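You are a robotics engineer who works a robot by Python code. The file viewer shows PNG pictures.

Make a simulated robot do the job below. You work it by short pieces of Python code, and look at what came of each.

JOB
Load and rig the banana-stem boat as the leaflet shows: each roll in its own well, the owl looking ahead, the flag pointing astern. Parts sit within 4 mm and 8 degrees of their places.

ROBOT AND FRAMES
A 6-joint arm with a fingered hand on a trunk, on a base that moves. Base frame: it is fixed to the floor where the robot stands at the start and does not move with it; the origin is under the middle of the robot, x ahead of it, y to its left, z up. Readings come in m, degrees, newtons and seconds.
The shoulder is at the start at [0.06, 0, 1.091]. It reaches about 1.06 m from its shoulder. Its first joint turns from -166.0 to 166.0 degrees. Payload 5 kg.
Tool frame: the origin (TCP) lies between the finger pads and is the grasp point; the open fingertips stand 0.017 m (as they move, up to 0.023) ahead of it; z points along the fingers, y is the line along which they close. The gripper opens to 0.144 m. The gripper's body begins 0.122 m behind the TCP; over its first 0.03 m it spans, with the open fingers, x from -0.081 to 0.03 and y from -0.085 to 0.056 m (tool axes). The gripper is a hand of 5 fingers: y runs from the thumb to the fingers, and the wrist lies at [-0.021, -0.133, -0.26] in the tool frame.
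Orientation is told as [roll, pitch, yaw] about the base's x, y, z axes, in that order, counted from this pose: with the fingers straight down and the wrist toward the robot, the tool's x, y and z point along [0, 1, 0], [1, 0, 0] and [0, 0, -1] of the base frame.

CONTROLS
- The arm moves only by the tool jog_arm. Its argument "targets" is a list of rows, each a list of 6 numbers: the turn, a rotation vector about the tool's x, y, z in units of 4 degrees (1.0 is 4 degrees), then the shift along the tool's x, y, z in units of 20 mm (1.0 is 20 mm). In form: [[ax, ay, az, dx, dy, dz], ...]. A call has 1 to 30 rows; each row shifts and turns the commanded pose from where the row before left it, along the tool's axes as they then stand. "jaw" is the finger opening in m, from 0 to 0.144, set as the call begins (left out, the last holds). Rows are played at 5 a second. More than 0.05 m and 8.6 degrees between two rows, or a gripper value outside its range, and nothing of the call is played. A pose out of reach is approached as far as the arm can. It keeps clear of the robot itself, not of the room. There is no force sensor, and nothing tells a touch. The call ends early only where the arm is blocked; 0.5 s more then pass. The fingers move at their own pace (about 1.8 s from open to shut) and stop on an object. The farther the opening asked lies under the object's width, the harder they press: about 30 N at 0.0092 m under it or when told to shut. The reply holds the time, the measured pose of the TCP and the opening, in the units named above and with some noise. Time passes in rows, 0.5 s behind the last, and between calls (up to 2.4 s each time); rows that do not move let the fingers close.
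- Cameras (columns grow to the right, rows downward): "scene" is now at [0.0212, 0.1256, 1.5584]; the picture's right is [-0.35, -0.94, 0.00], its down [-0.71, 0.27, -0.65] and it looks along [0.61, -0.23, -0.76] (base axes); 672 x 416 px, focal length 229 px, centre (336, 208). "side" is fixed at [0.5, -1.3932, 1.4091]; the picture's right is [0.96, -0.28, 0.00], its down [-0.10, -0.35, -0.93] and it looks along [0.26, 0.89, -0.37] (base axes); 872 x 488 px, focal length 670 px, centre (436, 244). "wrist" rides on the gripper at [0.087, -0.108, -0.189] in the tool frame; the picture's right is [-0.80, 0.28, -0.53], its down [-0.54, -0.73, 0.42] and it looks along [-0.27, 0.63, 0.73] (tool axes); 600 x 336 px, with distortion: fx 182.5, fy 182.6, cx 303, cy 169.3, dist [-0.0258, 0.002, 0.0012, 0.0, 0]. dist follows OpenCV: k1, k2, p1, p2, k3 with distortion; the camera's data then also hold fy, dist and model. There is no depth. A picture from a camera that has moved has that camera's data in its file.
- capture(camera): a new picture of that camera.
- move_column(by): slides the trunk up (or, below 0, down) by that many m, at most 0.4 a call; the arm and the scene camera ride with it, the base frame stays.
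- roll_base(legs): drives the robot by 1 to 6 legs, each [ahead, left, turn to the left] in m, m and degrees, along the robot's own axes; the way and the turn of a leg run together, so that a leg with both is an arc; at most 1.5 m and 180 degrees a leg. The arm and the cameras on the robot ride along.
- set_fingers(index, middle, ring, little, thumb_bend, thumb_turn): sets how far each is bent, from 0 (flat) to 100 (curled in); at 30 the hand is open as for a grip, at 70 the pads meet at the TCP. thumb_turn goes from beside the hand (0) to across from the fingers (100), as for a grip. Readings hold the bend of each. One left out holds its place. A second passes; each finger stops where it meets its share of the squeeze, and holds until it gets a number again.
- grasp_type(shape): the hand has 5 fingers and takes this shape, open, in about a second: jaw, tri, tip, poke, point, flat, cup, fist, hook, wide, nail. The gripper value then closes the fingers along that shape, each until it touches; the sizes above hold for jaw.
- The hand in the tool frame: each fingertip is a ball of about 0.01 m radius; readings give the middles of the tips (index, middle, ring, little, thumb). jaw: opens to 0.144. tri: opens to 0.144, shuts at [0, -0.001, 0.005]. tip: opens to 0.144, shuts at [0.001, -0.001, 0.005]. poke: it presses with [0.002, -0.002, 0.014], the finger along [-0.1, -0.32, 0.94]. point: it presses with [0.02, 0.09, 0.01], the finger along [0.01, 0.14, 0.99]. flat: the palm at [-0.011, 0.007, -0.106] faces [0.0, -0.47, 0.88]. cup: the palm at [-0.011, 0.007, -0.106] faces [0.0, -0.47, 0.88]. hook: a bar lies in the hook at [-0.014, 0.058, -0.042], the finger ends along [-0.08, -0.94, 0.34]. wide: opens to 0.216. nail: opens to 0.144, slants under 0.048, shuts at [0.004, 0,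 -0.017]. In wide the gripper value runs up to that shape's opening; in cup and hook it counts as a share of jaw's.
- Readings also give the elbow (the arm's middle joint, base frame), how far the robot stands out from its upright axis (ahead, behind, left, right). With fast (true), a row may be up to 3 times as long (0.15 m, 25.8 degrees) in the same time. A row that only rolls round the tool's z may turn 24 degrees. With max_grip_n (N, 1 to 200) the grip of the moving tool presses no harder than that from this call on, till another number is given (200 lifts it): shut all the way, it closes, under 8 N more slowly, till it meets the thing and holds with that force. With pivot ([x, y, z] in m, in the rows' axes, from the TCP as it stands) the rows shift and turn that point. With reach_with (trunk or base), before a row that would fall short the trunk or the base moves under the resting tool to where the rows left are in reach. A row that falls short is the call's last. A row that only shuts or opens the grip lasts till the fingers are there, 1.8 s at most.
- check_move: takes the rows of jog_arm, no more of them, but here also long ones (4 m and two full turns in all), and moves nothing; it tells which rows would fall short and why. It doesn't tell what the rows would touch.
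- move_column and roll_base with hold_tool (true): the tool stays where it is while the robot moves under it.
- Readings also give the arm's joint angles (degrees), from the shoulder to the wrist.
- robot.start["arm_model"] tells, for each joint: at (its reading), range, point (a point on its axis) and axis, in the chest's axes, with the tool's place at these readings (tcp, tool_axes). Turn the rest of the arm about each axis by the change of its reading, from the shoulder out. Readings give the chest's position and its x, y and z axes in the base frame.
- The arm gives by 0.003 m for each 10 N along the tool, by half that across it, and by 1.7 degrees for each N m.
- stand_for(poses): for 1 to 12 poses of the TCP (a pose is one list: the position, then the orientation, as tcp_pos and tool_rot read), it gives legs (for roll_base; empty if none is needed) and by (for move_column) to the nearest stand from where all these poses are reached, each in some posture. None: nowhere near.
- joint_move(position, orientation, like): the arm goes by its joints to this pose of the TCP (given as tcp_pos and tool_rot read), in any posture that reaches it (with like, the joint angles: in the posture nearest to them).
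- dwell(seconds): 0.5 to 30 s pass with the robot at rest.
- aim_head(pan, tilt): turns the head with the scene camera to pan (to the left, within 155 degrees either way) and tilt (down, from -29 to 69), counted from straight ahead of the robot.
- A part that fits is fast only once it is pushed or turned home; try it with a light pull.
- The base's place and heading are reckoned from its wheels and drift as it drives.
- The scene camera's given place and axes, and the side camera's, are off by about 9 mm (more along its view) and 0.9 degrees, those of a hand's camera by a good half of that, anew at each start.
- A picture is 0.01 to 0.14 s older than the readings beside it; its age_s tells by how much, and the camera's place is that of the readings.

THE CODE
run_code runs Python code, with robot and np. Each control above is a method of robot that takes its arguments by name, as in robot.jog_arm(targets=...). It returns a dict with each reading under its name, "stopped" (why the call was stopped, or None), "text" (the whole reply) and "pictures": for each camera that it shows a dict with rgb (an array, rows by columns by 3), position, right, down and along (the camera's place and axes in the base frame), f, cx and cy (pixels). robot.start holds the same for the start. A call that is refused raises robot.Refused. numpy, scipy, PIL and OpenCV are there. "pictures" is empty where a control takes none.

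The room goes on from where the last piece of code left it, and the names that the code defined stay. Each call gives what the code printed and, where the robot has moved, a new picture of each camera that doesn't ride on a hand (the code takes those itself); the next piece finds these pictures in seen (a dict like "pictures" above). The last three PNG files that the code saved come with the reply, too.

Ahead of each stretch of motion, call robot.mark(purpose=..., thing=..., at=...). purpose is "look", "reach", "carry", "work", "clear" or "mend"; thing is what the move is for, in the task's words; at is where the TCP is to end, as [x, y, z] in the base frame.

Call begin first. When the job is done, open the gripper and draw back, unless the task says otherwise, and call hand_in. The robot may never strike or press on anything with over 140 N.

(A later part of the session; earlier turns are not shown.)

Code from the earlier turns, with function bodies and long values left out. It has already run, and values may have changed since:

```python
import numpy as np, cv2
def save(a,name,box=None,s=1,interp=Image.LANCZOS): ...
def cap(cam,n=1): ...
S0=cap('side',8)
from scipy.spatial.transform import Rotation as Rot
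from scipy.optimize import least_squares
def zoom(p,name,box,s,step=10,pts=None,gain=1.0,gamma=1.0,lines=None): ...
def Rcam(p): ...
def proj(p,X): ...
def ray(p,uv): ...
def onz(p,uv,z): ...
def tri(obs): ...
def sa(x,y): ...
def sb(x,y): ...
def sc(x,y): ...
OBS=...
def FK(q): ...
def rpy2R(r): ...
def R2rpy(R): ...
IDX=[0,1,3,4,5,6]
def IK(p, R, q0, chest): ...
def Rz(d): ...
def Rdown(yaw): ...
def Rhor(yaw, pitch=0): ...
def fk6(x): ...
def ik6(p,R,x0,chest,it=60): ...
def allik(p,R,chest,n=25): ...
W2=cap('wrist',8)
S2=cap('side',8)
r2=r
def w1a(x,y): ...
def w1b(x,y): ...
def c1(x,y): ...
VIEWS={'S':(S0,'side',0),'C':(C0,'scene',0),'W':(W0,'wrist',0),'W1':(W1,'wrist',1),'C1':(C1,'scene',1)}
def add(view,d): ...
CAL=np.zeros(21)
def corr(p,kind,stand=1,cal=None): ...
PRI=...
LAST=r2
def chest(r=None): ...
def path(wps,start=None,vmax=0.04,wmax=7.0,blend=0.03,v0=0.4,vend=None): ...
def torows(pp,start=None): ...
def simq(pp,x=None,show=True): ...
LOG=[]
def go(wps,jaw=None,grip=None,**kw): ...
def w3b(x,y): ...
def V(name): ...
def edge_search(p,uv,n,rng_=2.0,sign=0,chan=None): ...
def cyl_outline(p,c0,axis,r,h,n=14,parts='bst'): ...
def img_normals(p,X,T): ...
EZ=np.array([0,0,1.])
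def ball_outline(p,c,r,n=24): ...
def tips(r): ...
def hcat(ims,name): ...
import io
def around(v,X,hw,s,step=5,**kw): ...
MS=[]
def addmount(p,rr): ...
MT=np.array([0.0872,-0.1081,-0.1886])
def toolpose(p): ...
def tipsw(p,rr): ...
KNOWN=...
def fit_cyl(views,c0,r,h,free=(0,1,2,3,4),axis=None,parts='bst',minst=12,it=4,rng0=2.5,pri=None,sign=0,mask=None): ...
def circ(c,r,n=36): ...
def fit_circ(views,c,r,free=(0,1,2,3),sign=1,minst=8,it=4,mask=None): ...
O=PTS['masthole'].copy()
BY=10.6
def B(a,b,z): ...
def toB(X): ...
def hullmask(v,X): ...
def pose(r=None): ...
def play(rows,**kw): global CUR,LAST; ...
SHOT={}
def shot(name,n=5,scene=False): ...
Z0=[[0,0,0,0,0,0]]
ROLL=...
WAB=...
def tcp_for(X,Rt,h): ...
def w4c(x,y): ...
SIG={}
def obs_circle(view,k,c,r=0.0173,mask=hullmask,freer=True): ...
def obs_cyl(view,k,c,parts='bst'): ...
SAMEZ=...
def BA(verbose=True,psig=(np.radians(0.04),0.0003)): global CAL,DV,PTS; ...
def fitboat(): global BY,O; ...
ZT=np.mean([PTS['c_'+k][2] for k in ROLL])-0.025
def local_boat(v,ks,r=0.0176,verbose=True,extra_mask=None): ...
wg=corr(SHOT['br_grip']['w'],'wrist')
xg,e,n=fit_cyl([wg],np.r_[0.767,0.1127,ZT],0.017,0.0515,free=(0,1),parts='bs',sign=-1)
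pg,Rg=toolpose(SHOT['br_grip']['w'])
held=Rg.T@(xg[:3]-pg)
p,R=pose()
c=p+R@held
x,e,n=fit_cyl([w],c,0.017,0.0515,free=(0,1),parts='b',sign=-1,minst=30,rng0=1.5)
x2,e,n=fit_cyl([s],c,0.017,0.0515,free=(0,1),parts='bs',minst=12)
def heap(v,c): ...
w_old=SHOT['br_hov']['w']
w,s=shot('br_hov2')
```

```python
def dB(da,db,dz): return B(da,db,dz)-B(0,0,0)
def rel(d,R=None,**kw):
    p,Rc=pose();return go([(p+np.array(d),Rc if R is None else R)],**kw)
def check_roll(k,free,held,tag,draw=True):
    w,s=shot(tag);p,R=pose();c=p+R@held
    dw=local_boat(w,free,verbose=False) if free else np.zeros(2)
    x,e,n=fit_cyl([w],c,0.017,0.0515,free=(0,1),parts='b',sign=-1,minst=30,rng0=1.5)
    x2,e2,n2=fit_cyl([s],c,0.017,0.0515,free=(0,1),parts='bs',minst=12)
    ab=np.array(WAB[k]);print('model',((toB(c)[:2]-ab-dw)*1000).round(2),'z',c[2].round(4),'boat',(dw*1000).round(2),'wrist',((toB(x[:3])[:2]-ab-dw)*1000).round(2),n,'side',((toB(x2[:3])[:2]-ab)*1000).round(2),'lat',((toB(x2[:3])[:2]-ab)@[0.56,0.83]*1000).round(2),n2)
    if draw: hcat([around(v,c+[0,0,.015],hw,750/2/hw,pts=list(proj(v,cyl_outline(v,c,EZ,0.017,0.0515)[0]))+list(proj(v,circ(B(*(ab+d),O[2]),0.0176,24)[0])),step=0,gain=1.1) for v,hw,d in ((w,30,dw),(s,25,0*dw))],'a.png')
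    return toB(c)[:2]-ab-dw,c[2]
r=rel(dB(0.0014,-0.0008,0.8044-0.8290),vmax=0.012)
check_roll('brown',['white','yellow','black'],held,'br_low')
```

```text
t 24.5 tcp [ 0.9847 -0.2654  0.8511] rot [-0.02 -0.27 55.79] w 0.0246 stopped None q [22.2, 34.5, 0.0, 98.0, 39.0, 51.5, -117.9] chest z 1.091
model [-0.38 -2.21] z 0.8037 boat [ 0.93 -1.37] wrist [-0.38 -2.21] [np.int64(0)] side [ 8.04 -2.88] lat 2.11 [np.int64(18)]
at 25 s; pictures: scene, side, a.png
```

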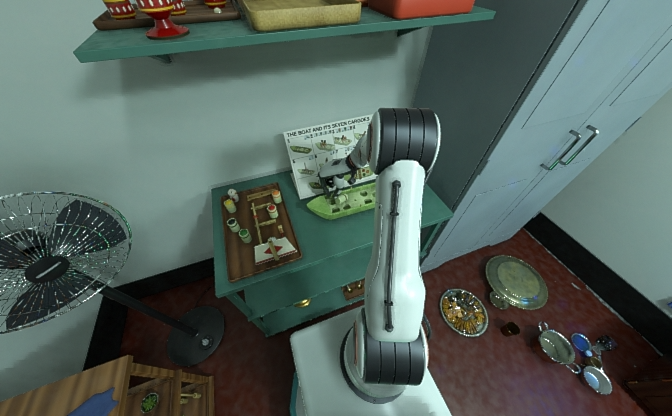

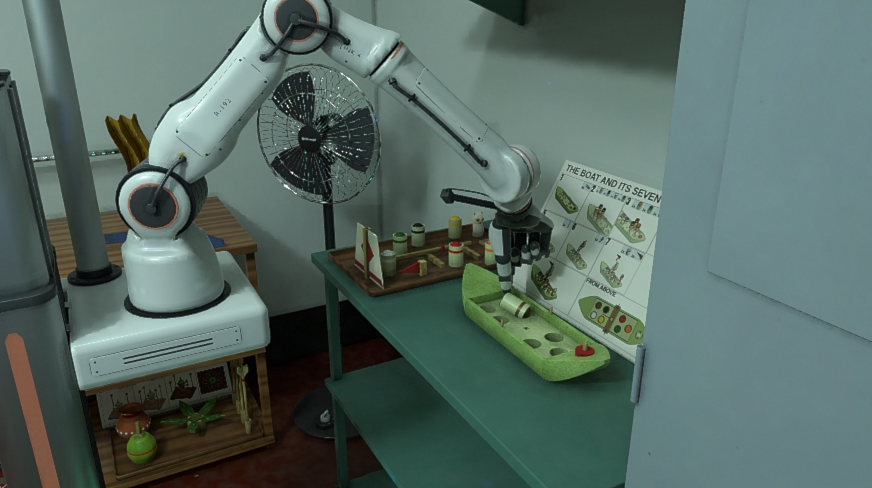

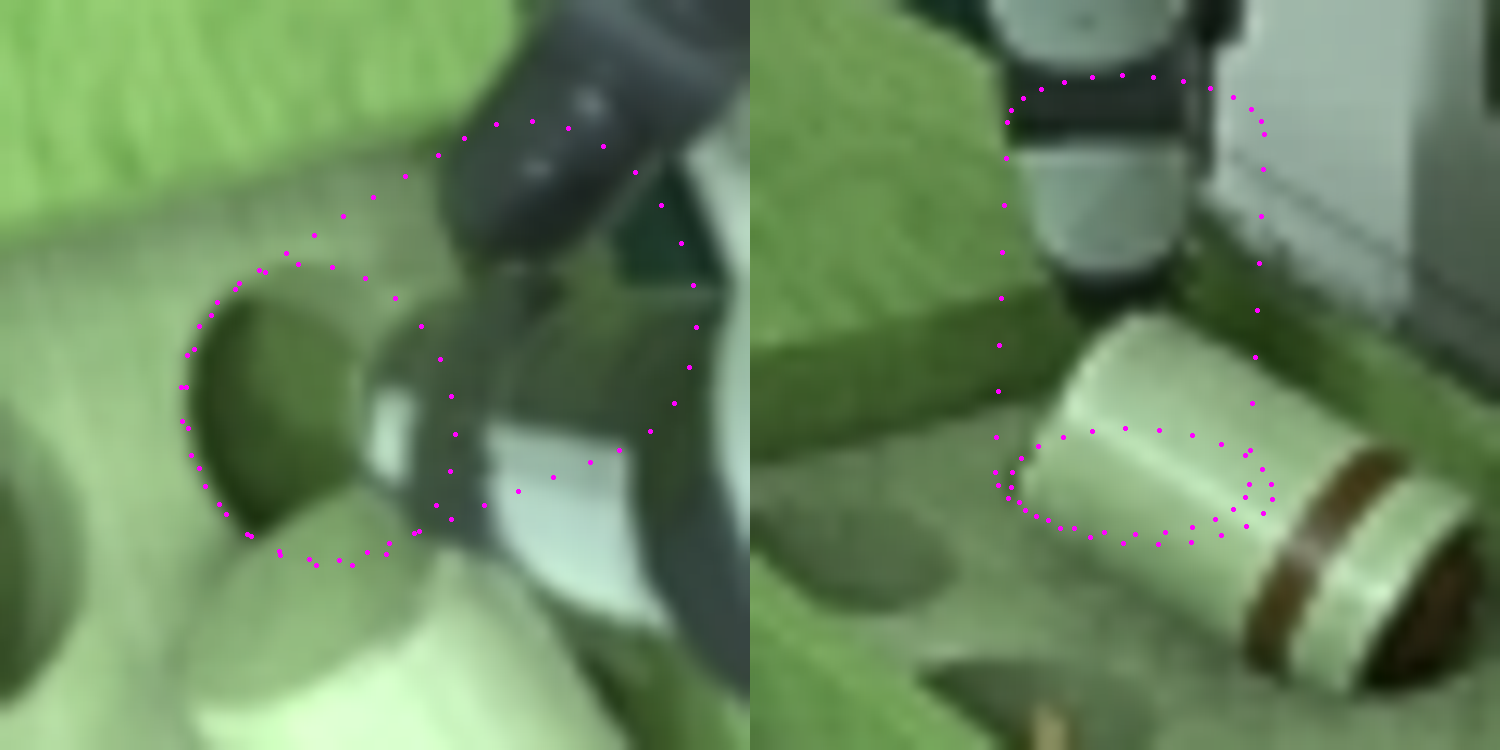

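```python
print(LAST['fingertips'],LAST['bend'])
w,s=shot('br_fallen',scene=True)
print(toolpose(SHOT['br_fallen']['w'])[0])
zoom(w,'a.png',(215,170,365,320),8)
zoom(s,'b.png',(465,255,575,350),11,gain=1.3)
zoom(corr(SHOT['br_fallen']['c'],'scene'),'c.png',(300,165,380,225),14,gain=1.2)
```

```text
[[0.0031, 0.0079, 0.0008], [-0.0122, -0.0032, -0.0847], [-0.0361, -0.0067, -0.0929], [-0.0517, -0.008, -0.0999], [0.0024, -0.0098, 0.0007]] [71.0, 100.0, 100.0, 100.0, 64.0, 100.0]
[ 0.9849 -0.2656  0.851 ]
at 25 s; pictures: a.png, b.png, c.png
```

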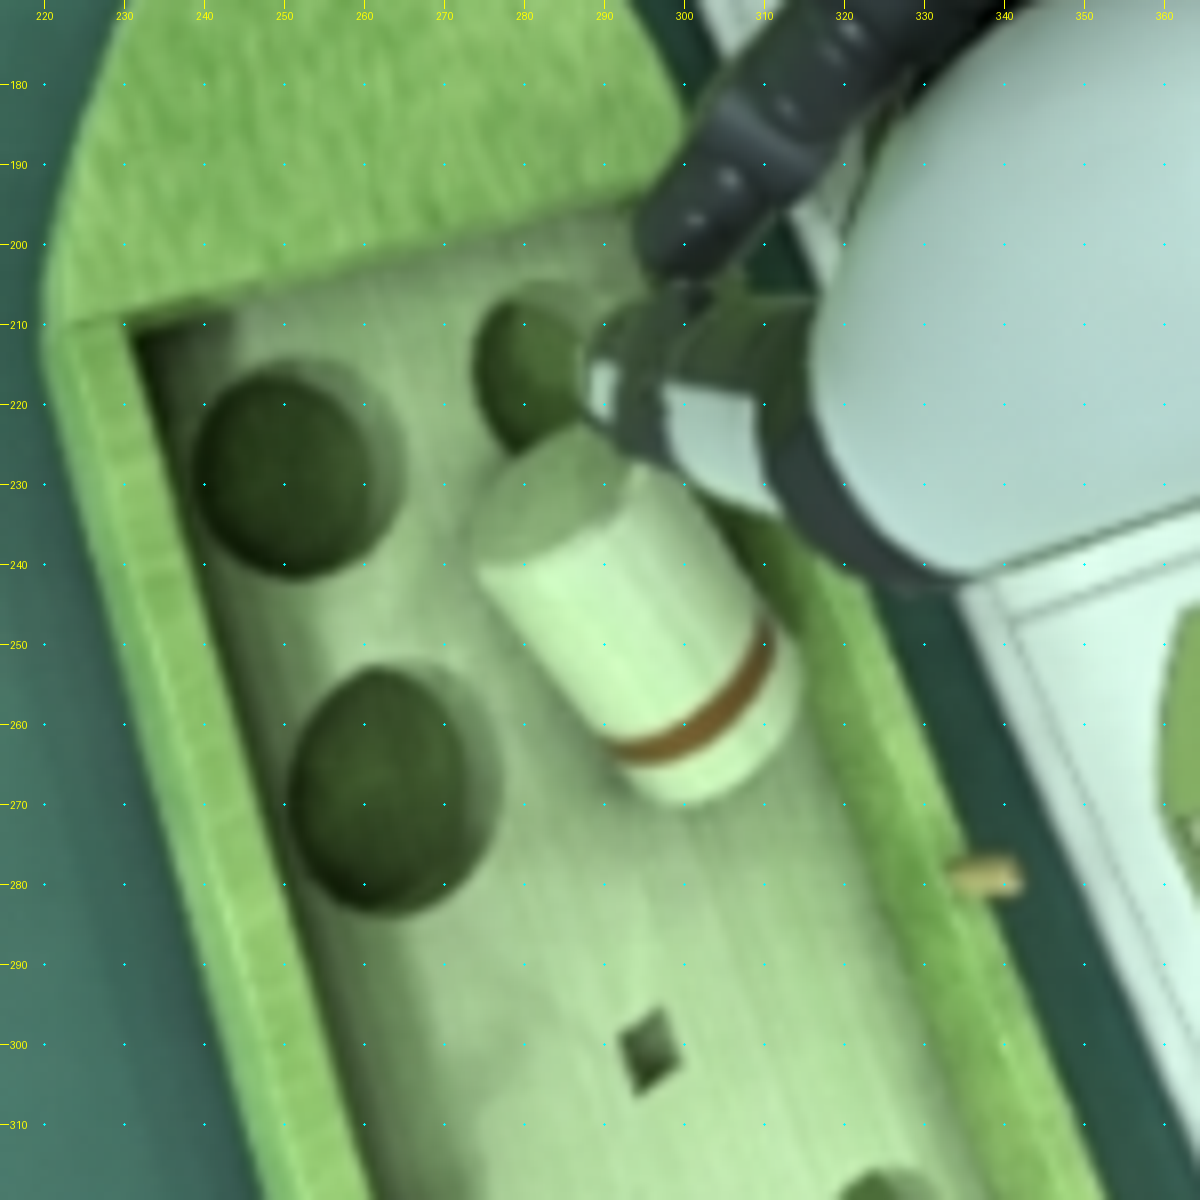

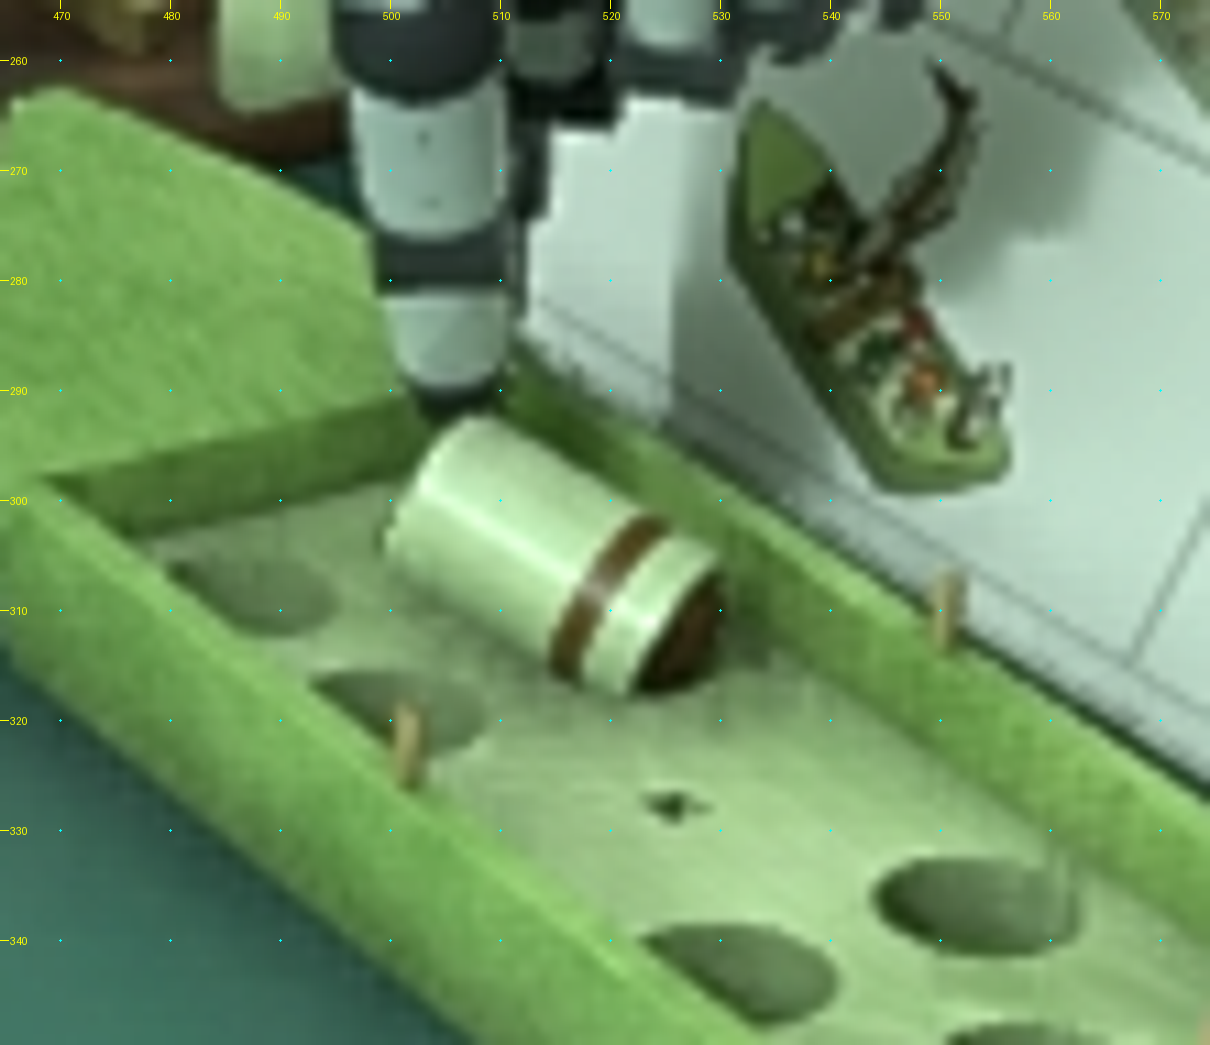

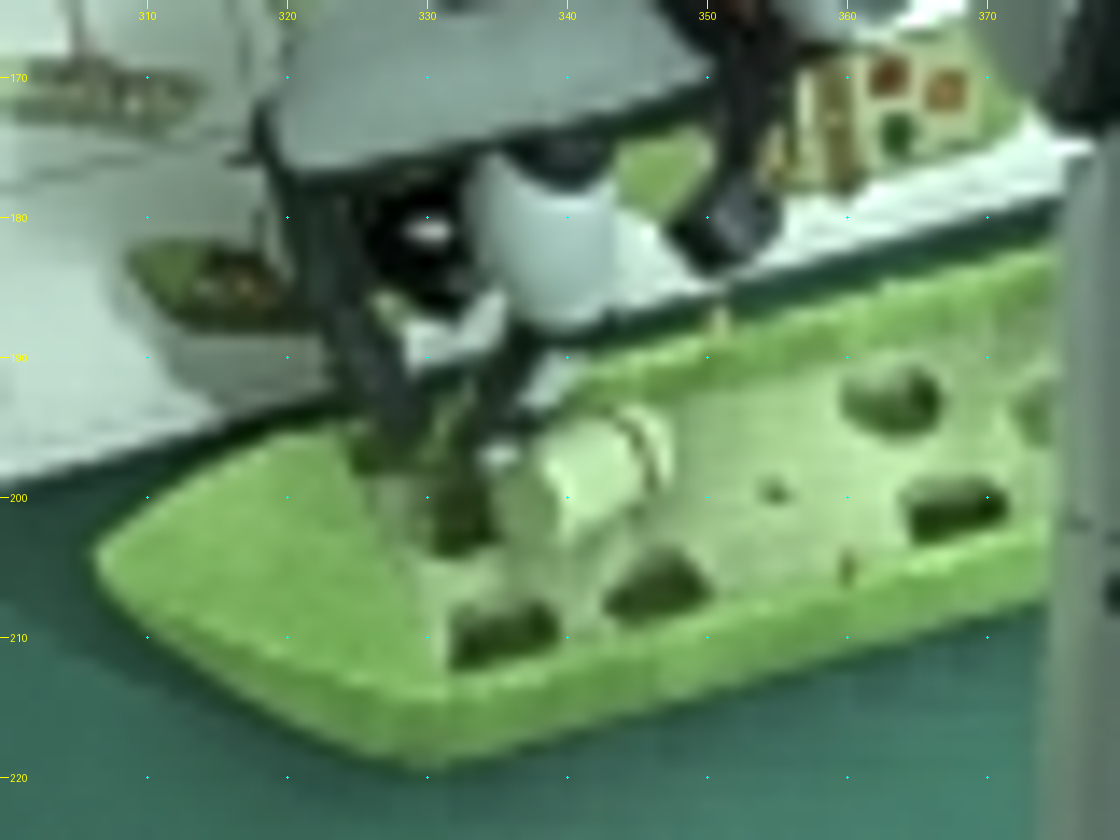

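```python
for r_ in LOG: print(r_['t'],r_['grip_width'],r_['fingertips'][0],r_['fingertips'][4],r_['bend'])
print(LOG[-1]['text'])
class N(io.BytesIO): name='x.png'
hcat([zoom(SHOT[k]['w'],N(),(265,175,325,240),12,gamma=0.7,step=5) for k in ('br_grip','br_hov')],'a.png')
def axis_from(az,el): return np.array([np.cos(el)*np.cos(az),np.cos(el)*np.sin(az),np.sin(el)])
X1,e=tri([(w,(284.0,231.3)),(s,(503.5,299))]);print(toB(X1),e)
X2,e=tri([(w,(302.5,258.5)),(s,(526,311.3))]);print(toB(X2),e)
def fit_gen(views,c0,ax,r=0.017,h=0.0515,it=5,minst=12,rng0=2.5):
    e1=np.cross(ax,[0.3,0.1,1]);e1/=np.linalg.norm(e1);e2=np.cross(ax,e1);x=np.r_[c0,0,0]
    def outl(v,x):
        a=ax+x[3]*e1+x[4]*e2;a/=np.linalg.norm(a)
        if (v['position']-x[:3])@a>0: return cyl_outline(v,x[:3],a,r,h,n=20)
        return cyl_outline(v,x[:3]+a*h,-a,r,h,n=20)
    for k in range(it):
        M=[]
        for v in views:
            uv,n=img_normals(v,*outl(v,x));off,st=edge_search(v,uv,n,rng_=rng0 if k<2 else 1.25);M.append((uv+off[:,None]*n,n,st>minst))
        f=lambda y:np.concatenate([(((proj(v,outl(v,y)[0])-m)*n).sum(1)[ok])/0.25 for v,(m,n,ok) in zip(views,M)])
        s_=least_squares(f,x,loss='cauchy',x_scale=[.001]*3+[.03]*2);x=s_.x
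    a=ax+x[3]*e1+x[4]*e2;return x[:3],a/np.linalg.norm(a),np.median(np.abs(s_.fun))*.25,[proj(v,outl(v,x)[0]) for v in views]
ax=(X2-X1)/np.linalg.norm(X2-X1);fc,fa,e,ol=fit_gen([w,s],X1,ax)
print(toB(fc),toB(fc+fa*.0515),'az',np.degrees(np.arctan2(fa[1],fa[0])),'el',np.degrees(np.arcsin(fa[2])),e)
hcat([around(v,fc+fa*.025,hw,750/2/hw,pts=o,step=0,gain=1.1) for v,hw,o in ((w,35,ol[0]),(s,25,ol[1]))],'b.png')
```

```text
15.7 0.0553 [0.0004, 0.0382, 0.0071] [0.0009, -0.039, 0.0036] [54.0, 93.0, 95.0, 96.0, 55.0, 100.0]
16.9 0.0553 [0.0004, 0.0382, 0.0071] [0.0009, -0.039, 0.0036] [54.0, 93.0, 95.0, 96.0, 55.0, 100.0]
18.8 0.029 [0.0008, 0.0229, 0.0048] [0.0003, -0.0265, 0.0035] [62.0, 97.0, 99.0, 100.0, 62.0, 100.0]
23.2 0.0289 [0.0008, 0.0229, 0.0048] [0.0003, -0.0265, 0.0035] [62.0, 100.0, 100.0, 100.0, 62.0, 100.0]
24.5 0.0246 [0.0031, 0.0079, 0.0008] [0.0024, -0.0098, 0.0007] [71.0, 100.0, 100.0, 100.0, 64.0, 100.0]
t: 24.5
tcp_pos: [0.9855, -0.2648, 0.8516]
tool_rot: [0.0, -0.1, 55.7]
grip_width: 0.0246
shape: tip
bend: [71.0, 100.0, 100.0, 100.0, 64.0, 100.0]
fingertips: [[0.0031, 0.0079, 0.0008], [-0.0122, -0.0032, -0.0847], [-0.0361, -0.0067, -0.0929], [-0.0517, -0.008, -0.0999], [0.0024, -0.0098, 0.0007]]
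joint angles: [22.2, 34.5, 0.0, 98.0, 39.0, 51.5, -117.9]
elbow: [0.6028, -0.3285, 1.3591]
joints allow a turn about the tool's z of: [40.0, -60.0]
trunk travel left (down, up): [-0.5, 0.09]
robot x, y, heading: [0.3131, -0.2962, 11.6]
stands out: [0.747, 0.319, 0.319, 0.319]
chest position: [0.3173, -0.2971, 1.091]
chest axes: [[0.9797, 0.2007, -0.0013], [-0.2007, 0.9797, 0.0002], [0.0013, 0.0001, 1.0]]
head pan, tilt: [-20.5, 49.4]
[-0.0817  0.0013  0.8261] [array([ 0.1, -0. ]), array([-0.,  0.])]
[-0.0392  0.0244  0.8115] [array([ 1.5, -0.2]), array([-0.9,  0.6])]
[-0.081   0.0019  0.8263] [-0.0392  0.0259  0.8081] az -49.26795216045973 el -20.735781159995046 0.15069354899699444
at 25 s; pictures: a.png, b.png
```

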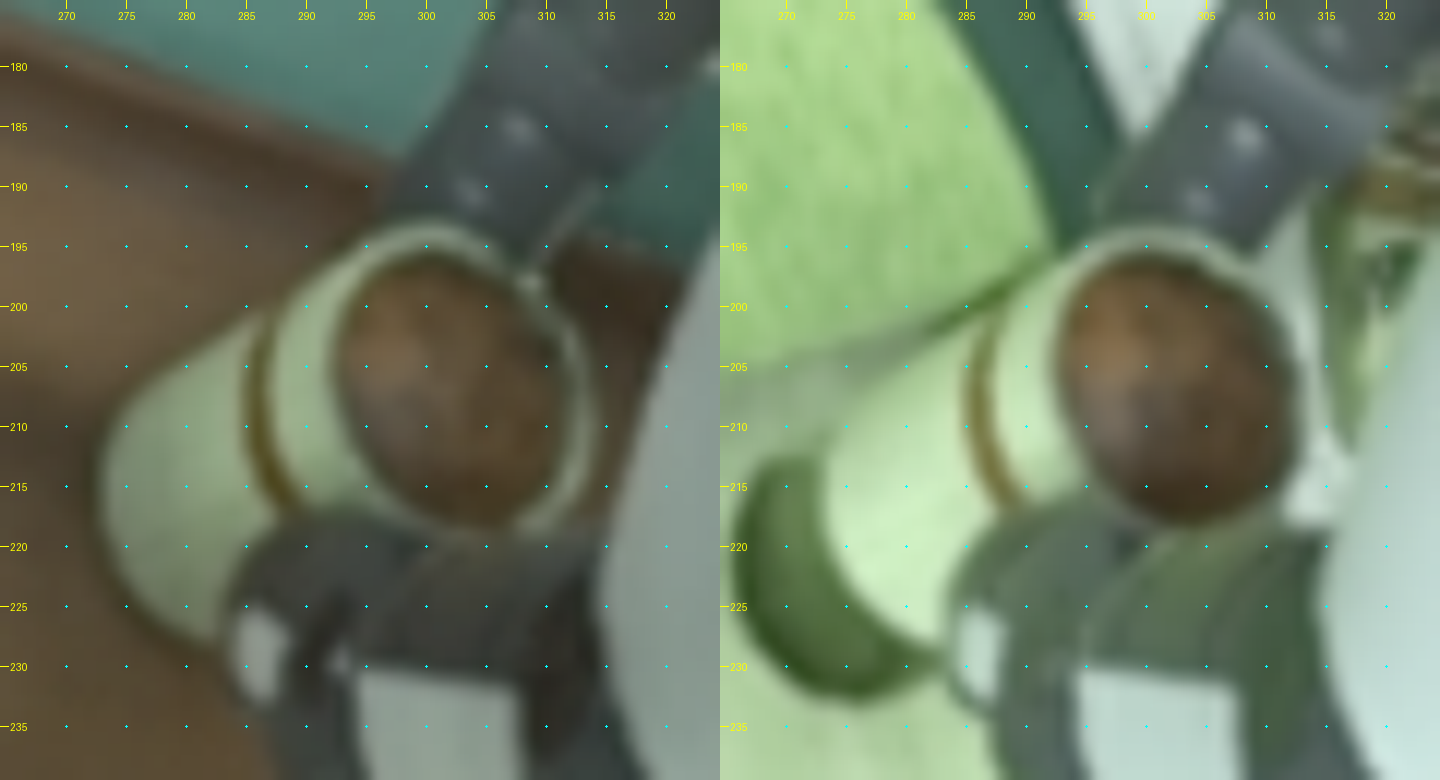

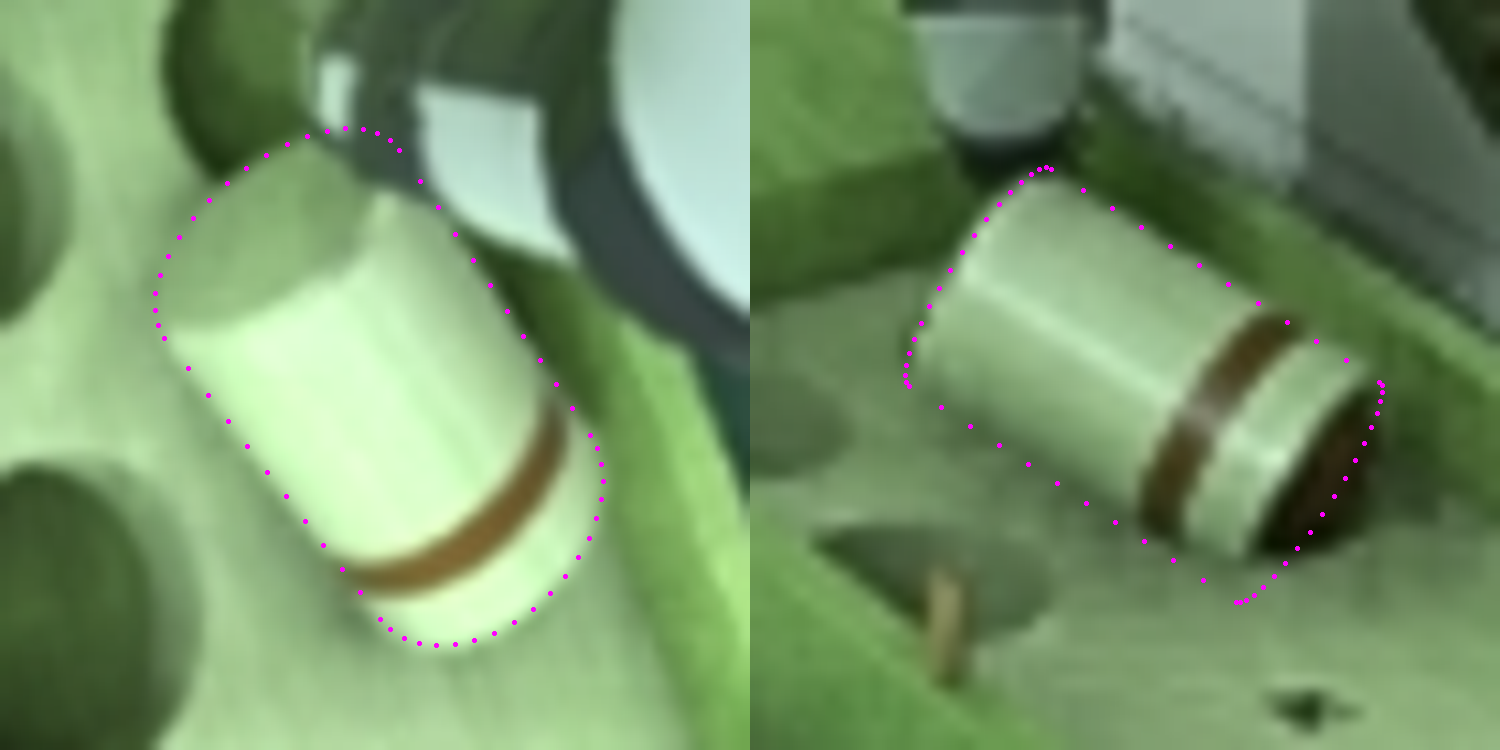

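```python
def shift_patch(a,b,box):
    A=cv2.cvtColor(a[box[1]:box[3],box[0]:box[2]],cv2.COLOR_RGB2GRAY).astype(np.float32);Bm=cv2.cvtColor(b[box[1]:box[3],box[0]:box[2]],cv2.COLOR_RGB2GRAY).astype(np.float32)
    M=np.eye(2,3,dtype=np.float32);cc,M=cv2.findTransformECC(A,Bm,M,cv2.MOTION_TRANSLATION,(3,60,1e-5),None,1);return M[:,2].round(2),round(cc,3)
for k in ('br_hov','br_fallen'):
    print(k,[shift_patch(S0['rgb'],SHOT[k]['s']['rgb'],b) for b in ((568,338,615,375),(455,258,482,300),(515,330,570,360),(345,220,400,295))])
print(local_boat(w,['white','yellow']),local_boat(s,['white','yellow','red','green','orange']))
print(local_boat(corr(SHOT['br_low']['w'],'wrist'),['white','yellow']))
print(robot.check_move(targets=Z0)['text'],tipsw(SHOT['br_fallen']['w'],LAST)[[0,4]])
```

```text
br_hov [(array([-0.01,  0.01], dtype=float32), 0.999), (array([0.04, 0.05], dtype=float32), 0.997), (array([-0.01,  0.01], dtype=float32), 0.999), (array([ 0.03, -0.04], dtype=float32), 0.955)]
br_fallen [(array([0.02, 0.04], dtype=float32), 0.999), (array([0.1 , 0.01], dtype=float32), 0.995), (array([0.03, 0.01], dtype=float32), 0.998), (array([ 0.05, -0.05], dtype=float32), 0.956)]
  boat shift mm [ 0.9  -1.37] n 79 res 0.1
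  boat shift mm [ 0.26 -0.21] n 121 res 0.12
[ 0.0009 -0.0014] [ 0.0003 -0.0002]
  boat shift mm [ 0.9  -1.36] n 79 res 0.1
[ 0.0009 -0.0014]
every row is in reach
fingertips at the last pose, as now bent (base frame): [[0.992, -0.255, 0.845], [0.994, -0.278, 0.918], [1.01, -0.295, 0.93], [1.022, -0.305, 0.939], [0.979, -0.277, 0.847]] [[ 0.9868 -0.2573  0.8503]
 [ 0.9774 -0.2723  0.8503]]
at 25 s; pictures: scene, side
```

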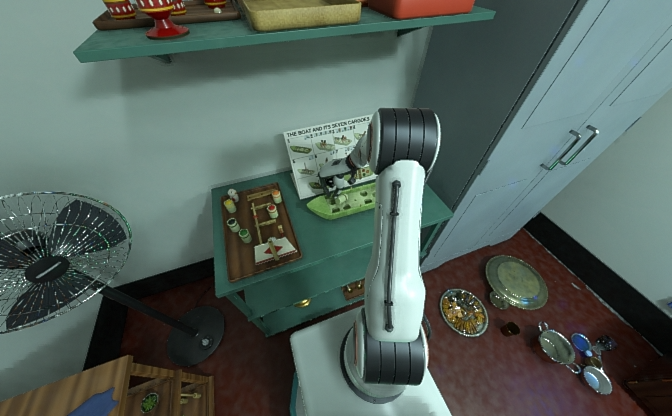

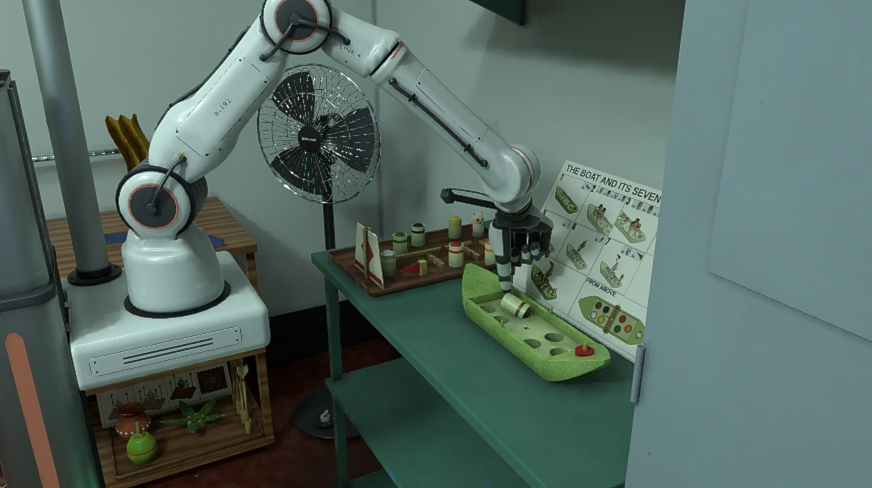

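```python
def frame(y,z):
    y=np.array(y,float);z=np.array(z,float);y/=np.linalg.norm(y);z=z-y*(z@y);z/=np.linalg.norm(z);return np.array([np.cross(y,z),y,z]).T
U=np.array([np.cos(np.radians(12.2)),np.sin(np.radians(12.2)),0]);Vv=np.cross(EZ,U)
print('edge u',PTS['table_nl']@U,'O',O@U,O@Vv,'chest',chest()[0]@U,chest()[0]@Vv)
hz=np.r_[fa[:2],0]/np.linalg.norm(fa[:2]);yy=np.cross(EZ,hz)
phi=np.radians(28);Rp=frame(yy,-EZ*np.cos(phi)-hz*np.sin(phi))
gc=fc+fa*0.024;Pp=gc-Rp@np.array([0.0006,-0.0014,0.0035]);print('pick',Pp,R2rpy(Rp),toB(Pp))
x0=np.array(LAST['joint angles'])[IDX];xp,e,sv,pt=ik6(Pp,Rp,x0,chest());print(xp.round(0),e,sv)
n_t=Rp.T@fa;print('axis in tool',n_t)
def upright(yaw,lean=0):
    y=np.array([np.cos(np.radians(yaw)),np.sin(np.radians(yaw)),0]);A=np.array([y,EZ,np.cross(y,EZ)]).T;Bm=np.array([[0,1,0],n_t,np.cross([0,1,0],n_t)]).T
    R=A@Bm.T;c=R@MT;ax=np.cross(c*[1,1,0],EZ);ax/=np.linalg.norm(ax)
    return Rot.from_rotvec(ax*np.radians(lean)).as_matrix()@R
for u,v in ((0.76,-0.70),(0.77,-0.55),(0.80,-0.36)):
  for yaw in (20,41,60,80,100,130):
    for lean in (0,12):
        Rf=upright(yaw,lean);Pf=U*u+Vv*v+EZ*0.806
        sol=allik(Pf,Rf,chest(),n=8);cam=Pf+Rf@MT
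        print(u,v,yaw,lean,'cam u,z',(cam@U).round(3),cam[2].round(3),[(x.round(0).astype(int).tolist(),round(float(s_),3)) for x,s_,pt in sol])
```

```text
edge u 0.667130569458391 O 0.8820692205764653 -0.5692386041500468 chest 0.24734946623008228 -0.35744362010769387
pick [ 0.9863 -0.3078  0.8206] [28.     0.    40.732] [-0.0603  0.0154  0.8206]
[  31.   52.   79.   31.   76. -102.] 0.004311132743726027 0.09872957760013769
axis in tool [-0.992   0.     -0.1264]
0.76 -0.7 20 0 cam u,z 0.626 0.743 [([20, 53, 132, 59, -108, -49], 0.091)]
0.76 -0.7 20 12 cam u,z 0.621 0.792 [([22, 42, 136, 47, -83, -61], 0.098)]
0.76 -0.7 41 0 cam u,z 0.57 0.743 [([40, 53, 136, 21, -114, -51], 0.081), ([40, 53, 136, 126, 114, 54], 0.081)]
0.76 -0.7 41 12 cam u,z 0.563 0.792 [([39, 42, 139, 138, 87, 71], 0.09), ([39, 42, 139, 9, -87, -59], 0.092)]
0.76 -0.7 60 0 cam u,z 0.541 0.743 [([56, 53, 130, -19, -104, -56], 0.105), ([56, 53, 130, 95, 104, 59], 0.101)]
0.76 -0.7 60 12 cam u,z 0.533 0.792 [([54, 43, 134, -28, -83, -57], 0.107), ([54, 43, 134, 105, 83, 75], 0.104)]
0.76 -0.7 80 0 cam u,z 0.536 0.743 [([65, 55, 117, 68, 100, 71], 0.127), ([65, 55, 117, -51, -100, -47], 0.143)]
0.76 -0.7 80 12 cam u,z 0.528 0.792 [([63, 46, 121, -59, -83, -46], 0.127), ([63, 46, 121, 73, 83, 86], 0.127)]
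0.76 -0.7 100 0 cam u,z 0.558 0.743 [([67, 60, 100, -69, -108, -32], 0.118), ([67, 60, 100, 42, 108, 79], 0.12)]
0.76 -0.7 100 12 cam u,z 0.551 0.792 [([65, 52, 104, 45, 93, 92], 0.122), ([65, 52, 104, -79, -93, -32], 0.122)]
0.76 -0.7 130 0 cam u,z 0.635 0.743 [([63, 75, 65, -71, -140, 1], 0.061), ([63, 75, 65, 1, 140, 73], 0.07)]
0.76 -0.7 130 12 cam u,z 0.631 0.792 [([61, 66, 73, -88, -123, -9], 0.079), ([61, 66, 73, 7, 123, 86], 0.086)]
0.77 -0.55 20 0 cam u,z 0.636 0.743 [([-9, 53, 133, 87, -107, -47], 0.098), ([-9, 53, 133, -161, 107, 66], 0.104)]
0.77 -0.55 20 12 cam u,z 0.631 0.792 [([-6, 42, 138, 75, -85, -59], 0.102), ([-6, 42, 138, -155, 85, 71], 0.107)]
0.77 -0.55 41 0 cam u,z 0.58 0.743 [([8, 55, 143, 151, 126, 55], 0.061), ([8, 55, 143, 60, -126, -36], 0.068)]
0.77 -0.55 41 12 cam u,z 0.573 0.792 [([9, 42, 147, 42, -97, -52], 0.079), ([9, 42, 147, 164, 97, 69], 0.077)]
0.77 -0.55 60 0 cam u,z 0.551 0.743 [([32, 55, 143, 108, 125, 42], 0.068)]
0.77 -0.55 60 12 cam u,z 0.543 0.792 []
0.77 -0.55 80 0 cam u,z 0.546 0.743 [([51, 53, 136, 81, 107, 52], 0.101), ([51, 53, 136, -32, -107, -60], 0.106)]
0.77 -0.55 80 12 cam u,z 0.538 0.792 [([48, 42, 140, -38, -87, -60], 0.107), ([48, 42, 140, 91, 87, 69], 0.102)]
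0.77 -0.55 100 0 cam u,z 0.568 0.743 [([57, 54, 122, -61, -102, -50], 0.143), ([57, 54, 122, 56, 102, 67], 0.128)]
0.77 -0.55 100 12 cam u,z 0.561 0.792 [([54, 44, 127, -68, -86, -49], 0.132)]
0.77 -0.55 130 0 cam u,z 0.645 0.743 [([55, 62, 96, -81, -118, -27], 0.105), ([54, 62, 96, 20, 118, 74], 0.11)]
0.77 -0.55 130 12 cam u,z 0.641 0.792 [([53, 53, 102, 25, 103, 86], 0.117)]
0.8 -0.36 20 0 cam u,z 0.666 0.743 [([-36, 55, 118, 112, -100, -62], 0.131), ([-36, 55, 118, -130, 100, 57], 0.143)]
0.8 -0.36 20 12 cam u,z 0.661 0.792 [([-34, 45, 123, 106, -83, -72], 0.132), ([-34, 45, 123, -122, 83, 60], 0.132)]
0.8 -0.36 41 0 cam u,z 0.61 0.743 [([-33, 53, 133, -158, 107, 66], 0.107), ([-33, 53, 133, 89, -107, -46], 0.1)]
0.8 -0.36 41 12 cam u,z 0.603 0.792 [([-30, 42, 138, 78, -86, -59], 0.103), ([-30, 42, 138, -152, 86, 71], 0.109)]
0.8 -0.36 60 0 cam u,z 0.581 0.743 [([-19, 55, 143, 160, 125, 58], 0.063), ([-19, 55, 143, 67, -125, -35], 0.07)]
0.8 -0.36 60 12 cam u,z 0.573 0.792 []
0.8 -0.36 80 0 cam u,z 0.576 0.743 [([7, 56, 145, 110, 129, 40], 0.063), ([7, 56, 145, 23, -129, -47], 0.058)]
0.8 -0.36 80 12 cam u,z 0.568 0.792 []
0.8 -0.36 100 0 cam u,z 0.598 0.743 [([28, 54, 138, 82, 109, 49], 0.096), ([28, 54, 138, -28, -109, -61], 0.098)]
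0.8 -0.36 100 12 cam u,z 0.591 0.792 [([25, 41, 142, -34, -88, -61], 0.102), ([25, 41, 142, 94, 88, 67], 0.097)]
0.8 -0.36 130 0 cam u,z 0.675 0.743 [([35, 55, 117, -69, -104, -46], 0.136), ([35, 55, 117, 46, 104, 70], 0.128)]
0.8 -0.36 130 12 cam u,z 0.671 0.792 [([33, 46, 122, 51, 89, 83], 0.129), ([33, 46, 122, -76, -89, -45], 0.133)]
at 25 s; pictures: none, as the robot has not moved
```

```python
def hand_spheres(ft,shape='tip'):
    ft=np.array(ft);S={}
    S['cam']=(0.092,-0.118,-0.198,0.022)
    for i,t in enumerate((.3,.6)): S['br%d'%i]=(*(np.array([0.092,-0.118,-0.2])*(1-t)+t*np.array([-0.021,-0.09,-0.2])),0.01)
    S['flange']=(-0.021,-0.085,-0.2,0.042);S['wrist']=(-0.021,-0.133,-0.26,0.052)
    S['palm0']=(-0.021,-0.045,-0.155,0.035);S['palm1']=(-0.058,-0.01,-0.13,0.024);S['palm2']=(0.005,-0.01,-0.13,0.024)
    for i,x in enumerate((0.01,-0.013,-0.036,-0.063)):
        S['kn%d'%i]=(x,0.044,-0.09-0.004*(i==3),0.016);S['pk%d'%i]=(x,0.02,-0.108,0.019)
    th=ft[4];ix=ft[0]
    S['th0']=(0.012,-0.045,-0.12,0.022);S['th1']=(0.008,-0.04+0.35*(th[1]+0.027),-0.085,0.019);S['th2']=(0.005,-0.046+0.6*(th[1]+0.027),-0.055,0.016);S['th3']=(0.002,th[1]-0.009,th[2]-0.024,0.014);S['thumb']=(*th,0.0105)
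    fingers=[0] if shape=='tip' else [0,1]
    for i in range(4):
        f=ft[i]
        if i in fingers:
            S['tip%d'%i]=(*f,0.0095);S['dip%d'%i]=(f[0],f[1]+0.017,f[2]-0.017,0.0105);S['pip%d'%i]=(f[0],f[1]*0.5+0.042,-0.038,0.012)
        else:
            x=(0,-0.013,-0.036,-0.059)[i];dz=(0,0,-0.004,-0.011)[i]
            S['tip%d'%i]=(*f,0.0095);S['dip%d'%i]=(x,0.018,f[2]+0.018 if f[2]>-0.075 else -0.055+dz,0.0105);S['pip%d'%i]=(x,0.04,-0.044+dz,0.012)
    return S
def draw_hand(v,pw,rr,shape='tip',hw=75,s=5):
    p,R=toolpose(pw);S=hand_spheres(rr['fingertips'],shape)
    return around(v,p+R@[0,-0.03,-0.11],hw,s,step=0,gain=1.3,lines=[ball_outline(v,p+R@np.array(x[:3]),x[3]) for x in S.values()])
hcat([draw_hand(corr(S2,'side'),W2,r2,hw=100,s=4),draw_hand(corr(SHOT['br_hov']['s'],'side'),SHOT['br_hov']['w'],SHOT['br_hov']['r'],hw=85,s=4.7)],'a.png')
```

```text
at 25 s; pictures: a.png
```

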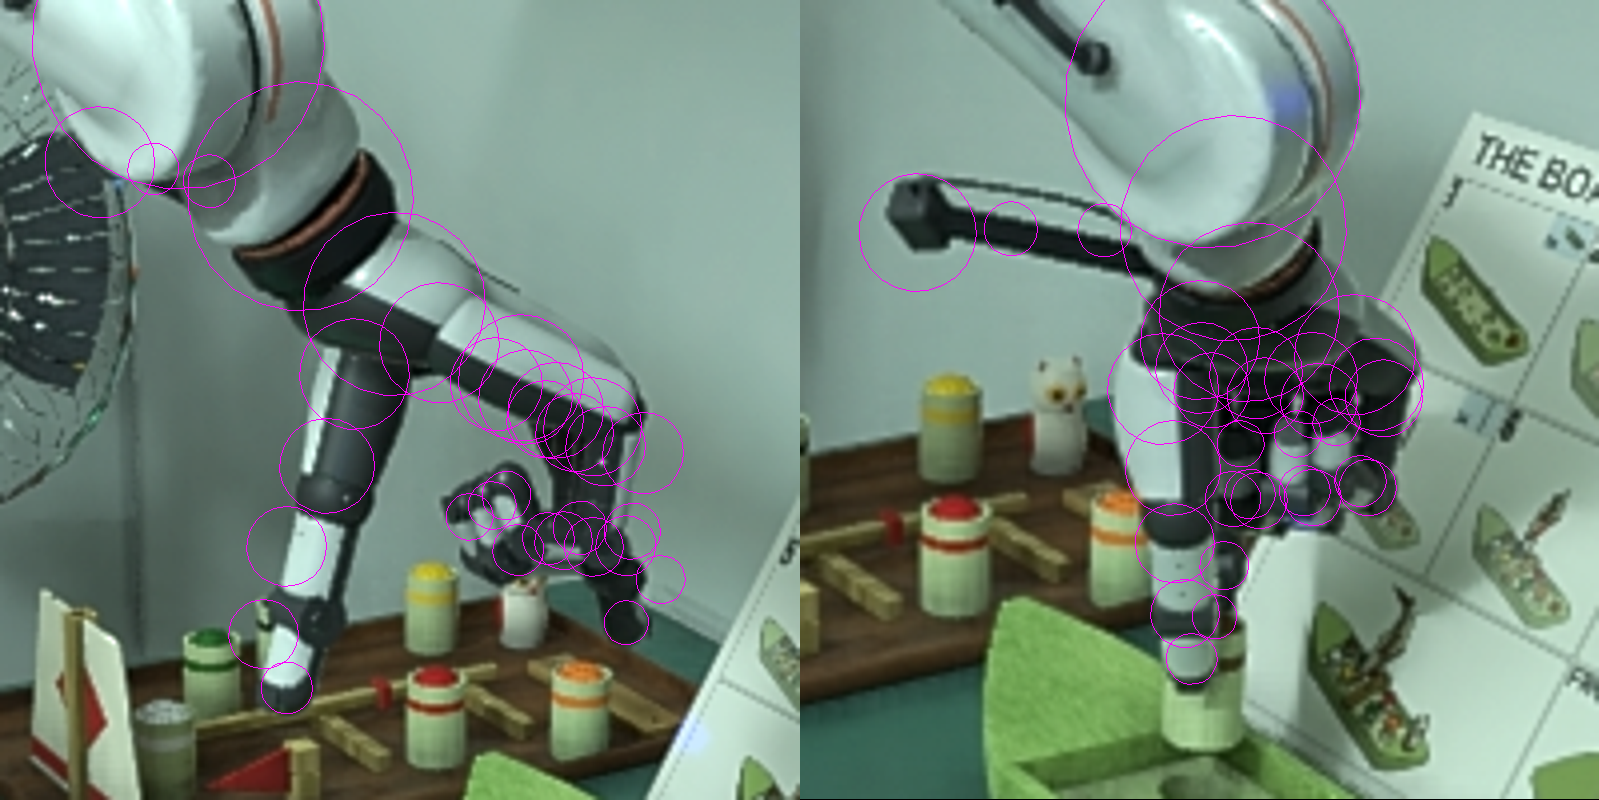

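```python
from scipy.spatial import cKDTree
ZTAB=0.780
def grid(p0,e1,e2,l1,l2,d=0.002):
    a,b=np.meshgrid(np.linspace(0,l1,max(2,int(l1/d)+1)),np.linspace(0,l2,max(2,int(l2/d)+1)));return p0+a.reshape(-1,1)*e1+b.reshape(-1,1)*e2
def cylpts(c,ax,r,h,d=0.0015):
    ax=np.array(ax,float);e1=np.cross(ax,[.3,.2,.9]);e1/=np.linalg.norm(e1);e2=np.cross(ax,e1);P_=[]
    for rr,zs in [(r,np.arange(0,h+1e-9,d))]+[(q,[0,h]) for q in np.arange(d,r,d)]:
        a=np.linspace(0,2*np.pi,max(6,int(2*np.pi*rr/d)),endpoint=False)
        for z in zs:P_.append(c+ax*z+rr*(np.cos(a)[:,None]*e1+np.sin(a)[:,None]*e2))
    return np.vstack(P_)
def boxpts(c,R,half,d=0.002):
    P_=[]
    for i in range(3):
        j,k=(i+1)%3,(i+2)%3
        for sg in (-1,1):P_.append(grid(c+sg*half[i]*R[:,i]-half[j]*R[:,j]-half[k]*R[:,k],R[:,j],R[:,k],2*half[j],2*half[k],d))
    return np.vstack(P_)
ENV={}
def setenv(k,P_): ENV[k]=cKDTree(P_)
def boatpts():
    P_=[]
    for a in np.arange(-0.222,0.2221,0.0015):
        t=max(0,(abs(a)-0.129)/0.092);hwid=0.061*(1-t**1.5)+0.005*t;zt=0.8197+0.031*t
        for b in np.arange(-hwid,hwid+1e-6,0.0015):
            inside=abs(a)<0.128 and abs(b)<0.051
            if inside and any(np.hypot(a-x,b-y)<0.0176 for x,y in WAB.values()):continue
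            P_.append((a,b,0.8014 if inside else zt))
        for z in np.arange(0.78+0.05*t,zt,0.002):P_+=[(a,hwid,z),(a,-hwid,z)]
        if abs(a)<0.128:
            for z in np.arange(0.8014,0.8197,0.0015):P_+=[(a,0.051,z),(a,-0.051,z)]
    for b in np.arange(-0.051,0.051,0.0015):
        for z in np.arange(0.8014,0.8197,0.0015):P_+=[(0.128,b,z),(-0.128,b,z)]
    return np.vstack([np.array([B(*q) for q in P_]),cylpts(B(0,.055,.8197),EZ,.0025,.014),cylpts(B(0,-.055,.8197),EZ,.0025,.014),cylpts(B(.165,0,.83),EZ,.018,.008),cylpts(B(.165,0,.838),EZ,.004,.018)])
setenv('boat',boatpts())
up=PTS['leaf_tl']-PTS['leaf_bl'];lf=np.cross(up*[1,1,0],EZ);lf/=np.linalg.norm(lf)
setenv('leaflet',grid(PTS['leaf_bl'],up/np.linalg.norm(up),lf,np.linalg.norm(up),0.43,0.003))
tn=PTS['table_nl'].copy();tn[2]=ZTAB
setenv('table',np.vstack([grid(tn,U,-Vv,0.55,1.01,0.003),grid(tn,-EZ,-Vv,0.03,1.01,0.003)]))
tc=[onz(V('W3'),(232,186),0.797),onz(V('W4'),(56,113),0.797),onz(V('W4'),(318,119),0.797)];print([(round(c@U,3),round(c@Vv,3)) for c in tc],'leaf dir',lf)
ty=tc[2]-tc[1];TL=np.linalg.norm(ty);ty/=TL;tx=np.cross(EZ,ty);TW=(tc[0]-tc[1])@tx+0.003;print(np.degrees(np.arctan2(ty[1],ty[0])),TL,TW)
t0=tc[1]*[1,1,0]
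setenv('tray',np.vstack([grid(t0+EZ*ZT,ty,tx,TL,TW,0.002),grid(t0+EZ*.797,ty,tx,TL,.008),grid(t0+EZ*.797+tx*(TW-.008),ty,tx,TL,.008),grid(t0+EZ*.797,ty,tx,.008,TW),grid(t0+EZ*.797+ty*(TL-.008),ty,tx,.008,TW)]))
for k in ('yellow','black','green','red','orange'): ROLL[k]=tuple(PTS['c_'+k][:2])
x,e,n=fit_cyl([V('W4'),V('W1'),V('S')],np.r_[0.7965,-0.0145,ZT],0.017,0.0515,free=(0,1));print('white',x,e,n);ROLL['white']=tuple(x[:2])
for k in ROLL:
    if k!='brown':setenv(k,cylpts(np.r_[ROLL[k],ZT],EZ,.017,.053))
setenv('brown',cylpts(fc,fa,.017,.0515))
sb_=(PTS['sail_bl']+PTS['sail_br'])/2;sd=PTS['sail_bl']-PTS['sail_br'];sd[2]=0;sd/=np.linalg.norm(sd)
setenv('sail',np.vstack([np.array([sb_+EZ*z+sd*t for z in np.arange(0,.114,.002) for t in np.arange(-(.079-z*.237),.079-z*.237,.002)]),boxpts(sb_*[1,1,0]+EZ*.848,np.array([sd,np.cross(EZ,sd),EZ]).T,(.007,.007,.06))]))
md=PTS['collar']-PTS['mast_far'];md[2]=0;md/=np.linalg.norm(md)
setenv('mast',boxpts(PTS['mast_far']+md*.128,np.array([md,np.cross(EZ,md),EZ]).T,(.128,.004,.004)))
setenv('owl',cylpts(np.r_[PTS['owl_head'][:2],ZT],EZ,.017,.066))
setenv('flag',boxpts(np.r_[PTS['flag_top'][:2],.804],Rz(13),(.008,.008,.016)))
wall_u=PTS['table_fl']@U+0.02
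setenv('wall',grid(U*wall_u+Vv*0.3+EZ*.7,-Vv,EZ,1.4,1.0,0.01))
setenv('shelf',np.vstack([grid(U*(wall_u-.2)+Vv*0.1+EZ*1.37,-Vv,U,1.1,.2,0.006),grid(U*(wall_u-.2)+Vv*0.1+EZ*1.37,-Vv,EZ,1.1,.2,0.006)]))
def ft_at(wd,shape='tip'):
    if shape=='tip': return [[0.0005,wd/2+0.0105,0.006],[-0.012,-0.006,-0.07],[-0.035,-0.01,-0.08],[-0.0515,-0.012,-0.09],[0.0006,-wd/2-0.0115,0.0036]]
    return [[0.0125,wd/2+0.0105,0.006],[-0.0125,wd/2+0.0105,0.006],[-0.035,-0.01,-0.08],[-0.0515,-0.012,-0.09],[0.0,-wd/2-0.0115,0.0036]]
def clear(pp,wd,shape='tip',skip=(),extra=None,thr=0.02):
    S=hand_spheres(ft_at(wd,shape) if np.isscalar(wd) else wd,shape);S['cam']=(0.091,-0.116,-0.197,0.017)
    if extra:S.update(extra)
    nm=list(S);A=np.array([S[k] for k in nm]);out={}
    X=np.array([p+A[:,:3]@R.T for p,R in pp])
    for k,T_ in ENV.items():
        if k in skip:continue
        d=T_.query(X.reshape(-1,3),distance_upper_bound=0.1)[0].reshape(len(pp),-1)-A[:,3];i,j=np.unravel_index(d.argmin(),d.shape)
        if d[i,j]<thr:out[k]=(round(float(d[i,j])*1000,1),nm[j],int(i))
    return out
rho=np.radians(10);phi=np.radians(32)
Rp=frame(yy,-EZ*np.cos(phi)-hz*np.sin(phi));Q=Rot.from_rotvec(fa*rho).as_matrix()
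if (Q@yy)[2]<0:Q=Q.T
Rp=Q@Rp;gc=fc+fa*0.0215;PADS=np.array([0.0006,-0.0014,0.004]);Pp=gc-Rp@(PADS+[0,0,-0.0015]);print(Pp,R2rpy(Rp),Rp.T@fa)
print([toB(Pp+Rp@np.array(t)) for t in np.array(ft_at(0.042))[[0,4]]])
print(clear([(Pp,Rp)],0.042));print(clear([(Pp,Rp)],0.029,skip=('brown',)))
app=-Rp[:,2]*0.4+EZ*0.6;app/=np.linalg.norm(app)
print(clear([(Pp+app*t,Rp) for t in np.arange(0,0.05,.003)],0.042))
```

```text
[(np.float64(0.694), np.float64(-0.008)), (np.float64(0.698), np.float64(-0.267)), (np.float64(1.126), np.float64(-0.265))] leaf dir [ 0.2054 -0.9787  0.    ]
12.431457298480327 0.4275457254005375 0.2617708451989952
white [ 0.798  -0.0137  0.7878  0.017   0.0515  0.      0.    ] 0.31311011954387513 [np.int64(53), np.int64(49), np.int64(42)]
[ 0.9843 -0.3061  0.8207] [32.2921 -9.3462 37.1597] [-0.9807 -0.     -0.1953]
[array([-0.0798,  0.0407,  0.821 ]), array([-0.0505, -0.0157,  0.8127])]
{'boat': (1.0, 'tip0', 0), 'brown': (3.6, 'thumb', 0)}
{'boat': (2.2, 'thumb', 0)}
{'boat': (1.0, 'tip0', 0), 'brown': (3.4, 'thumb', 1)}
at 25 s; pictures: none, as the robot has not moved
```

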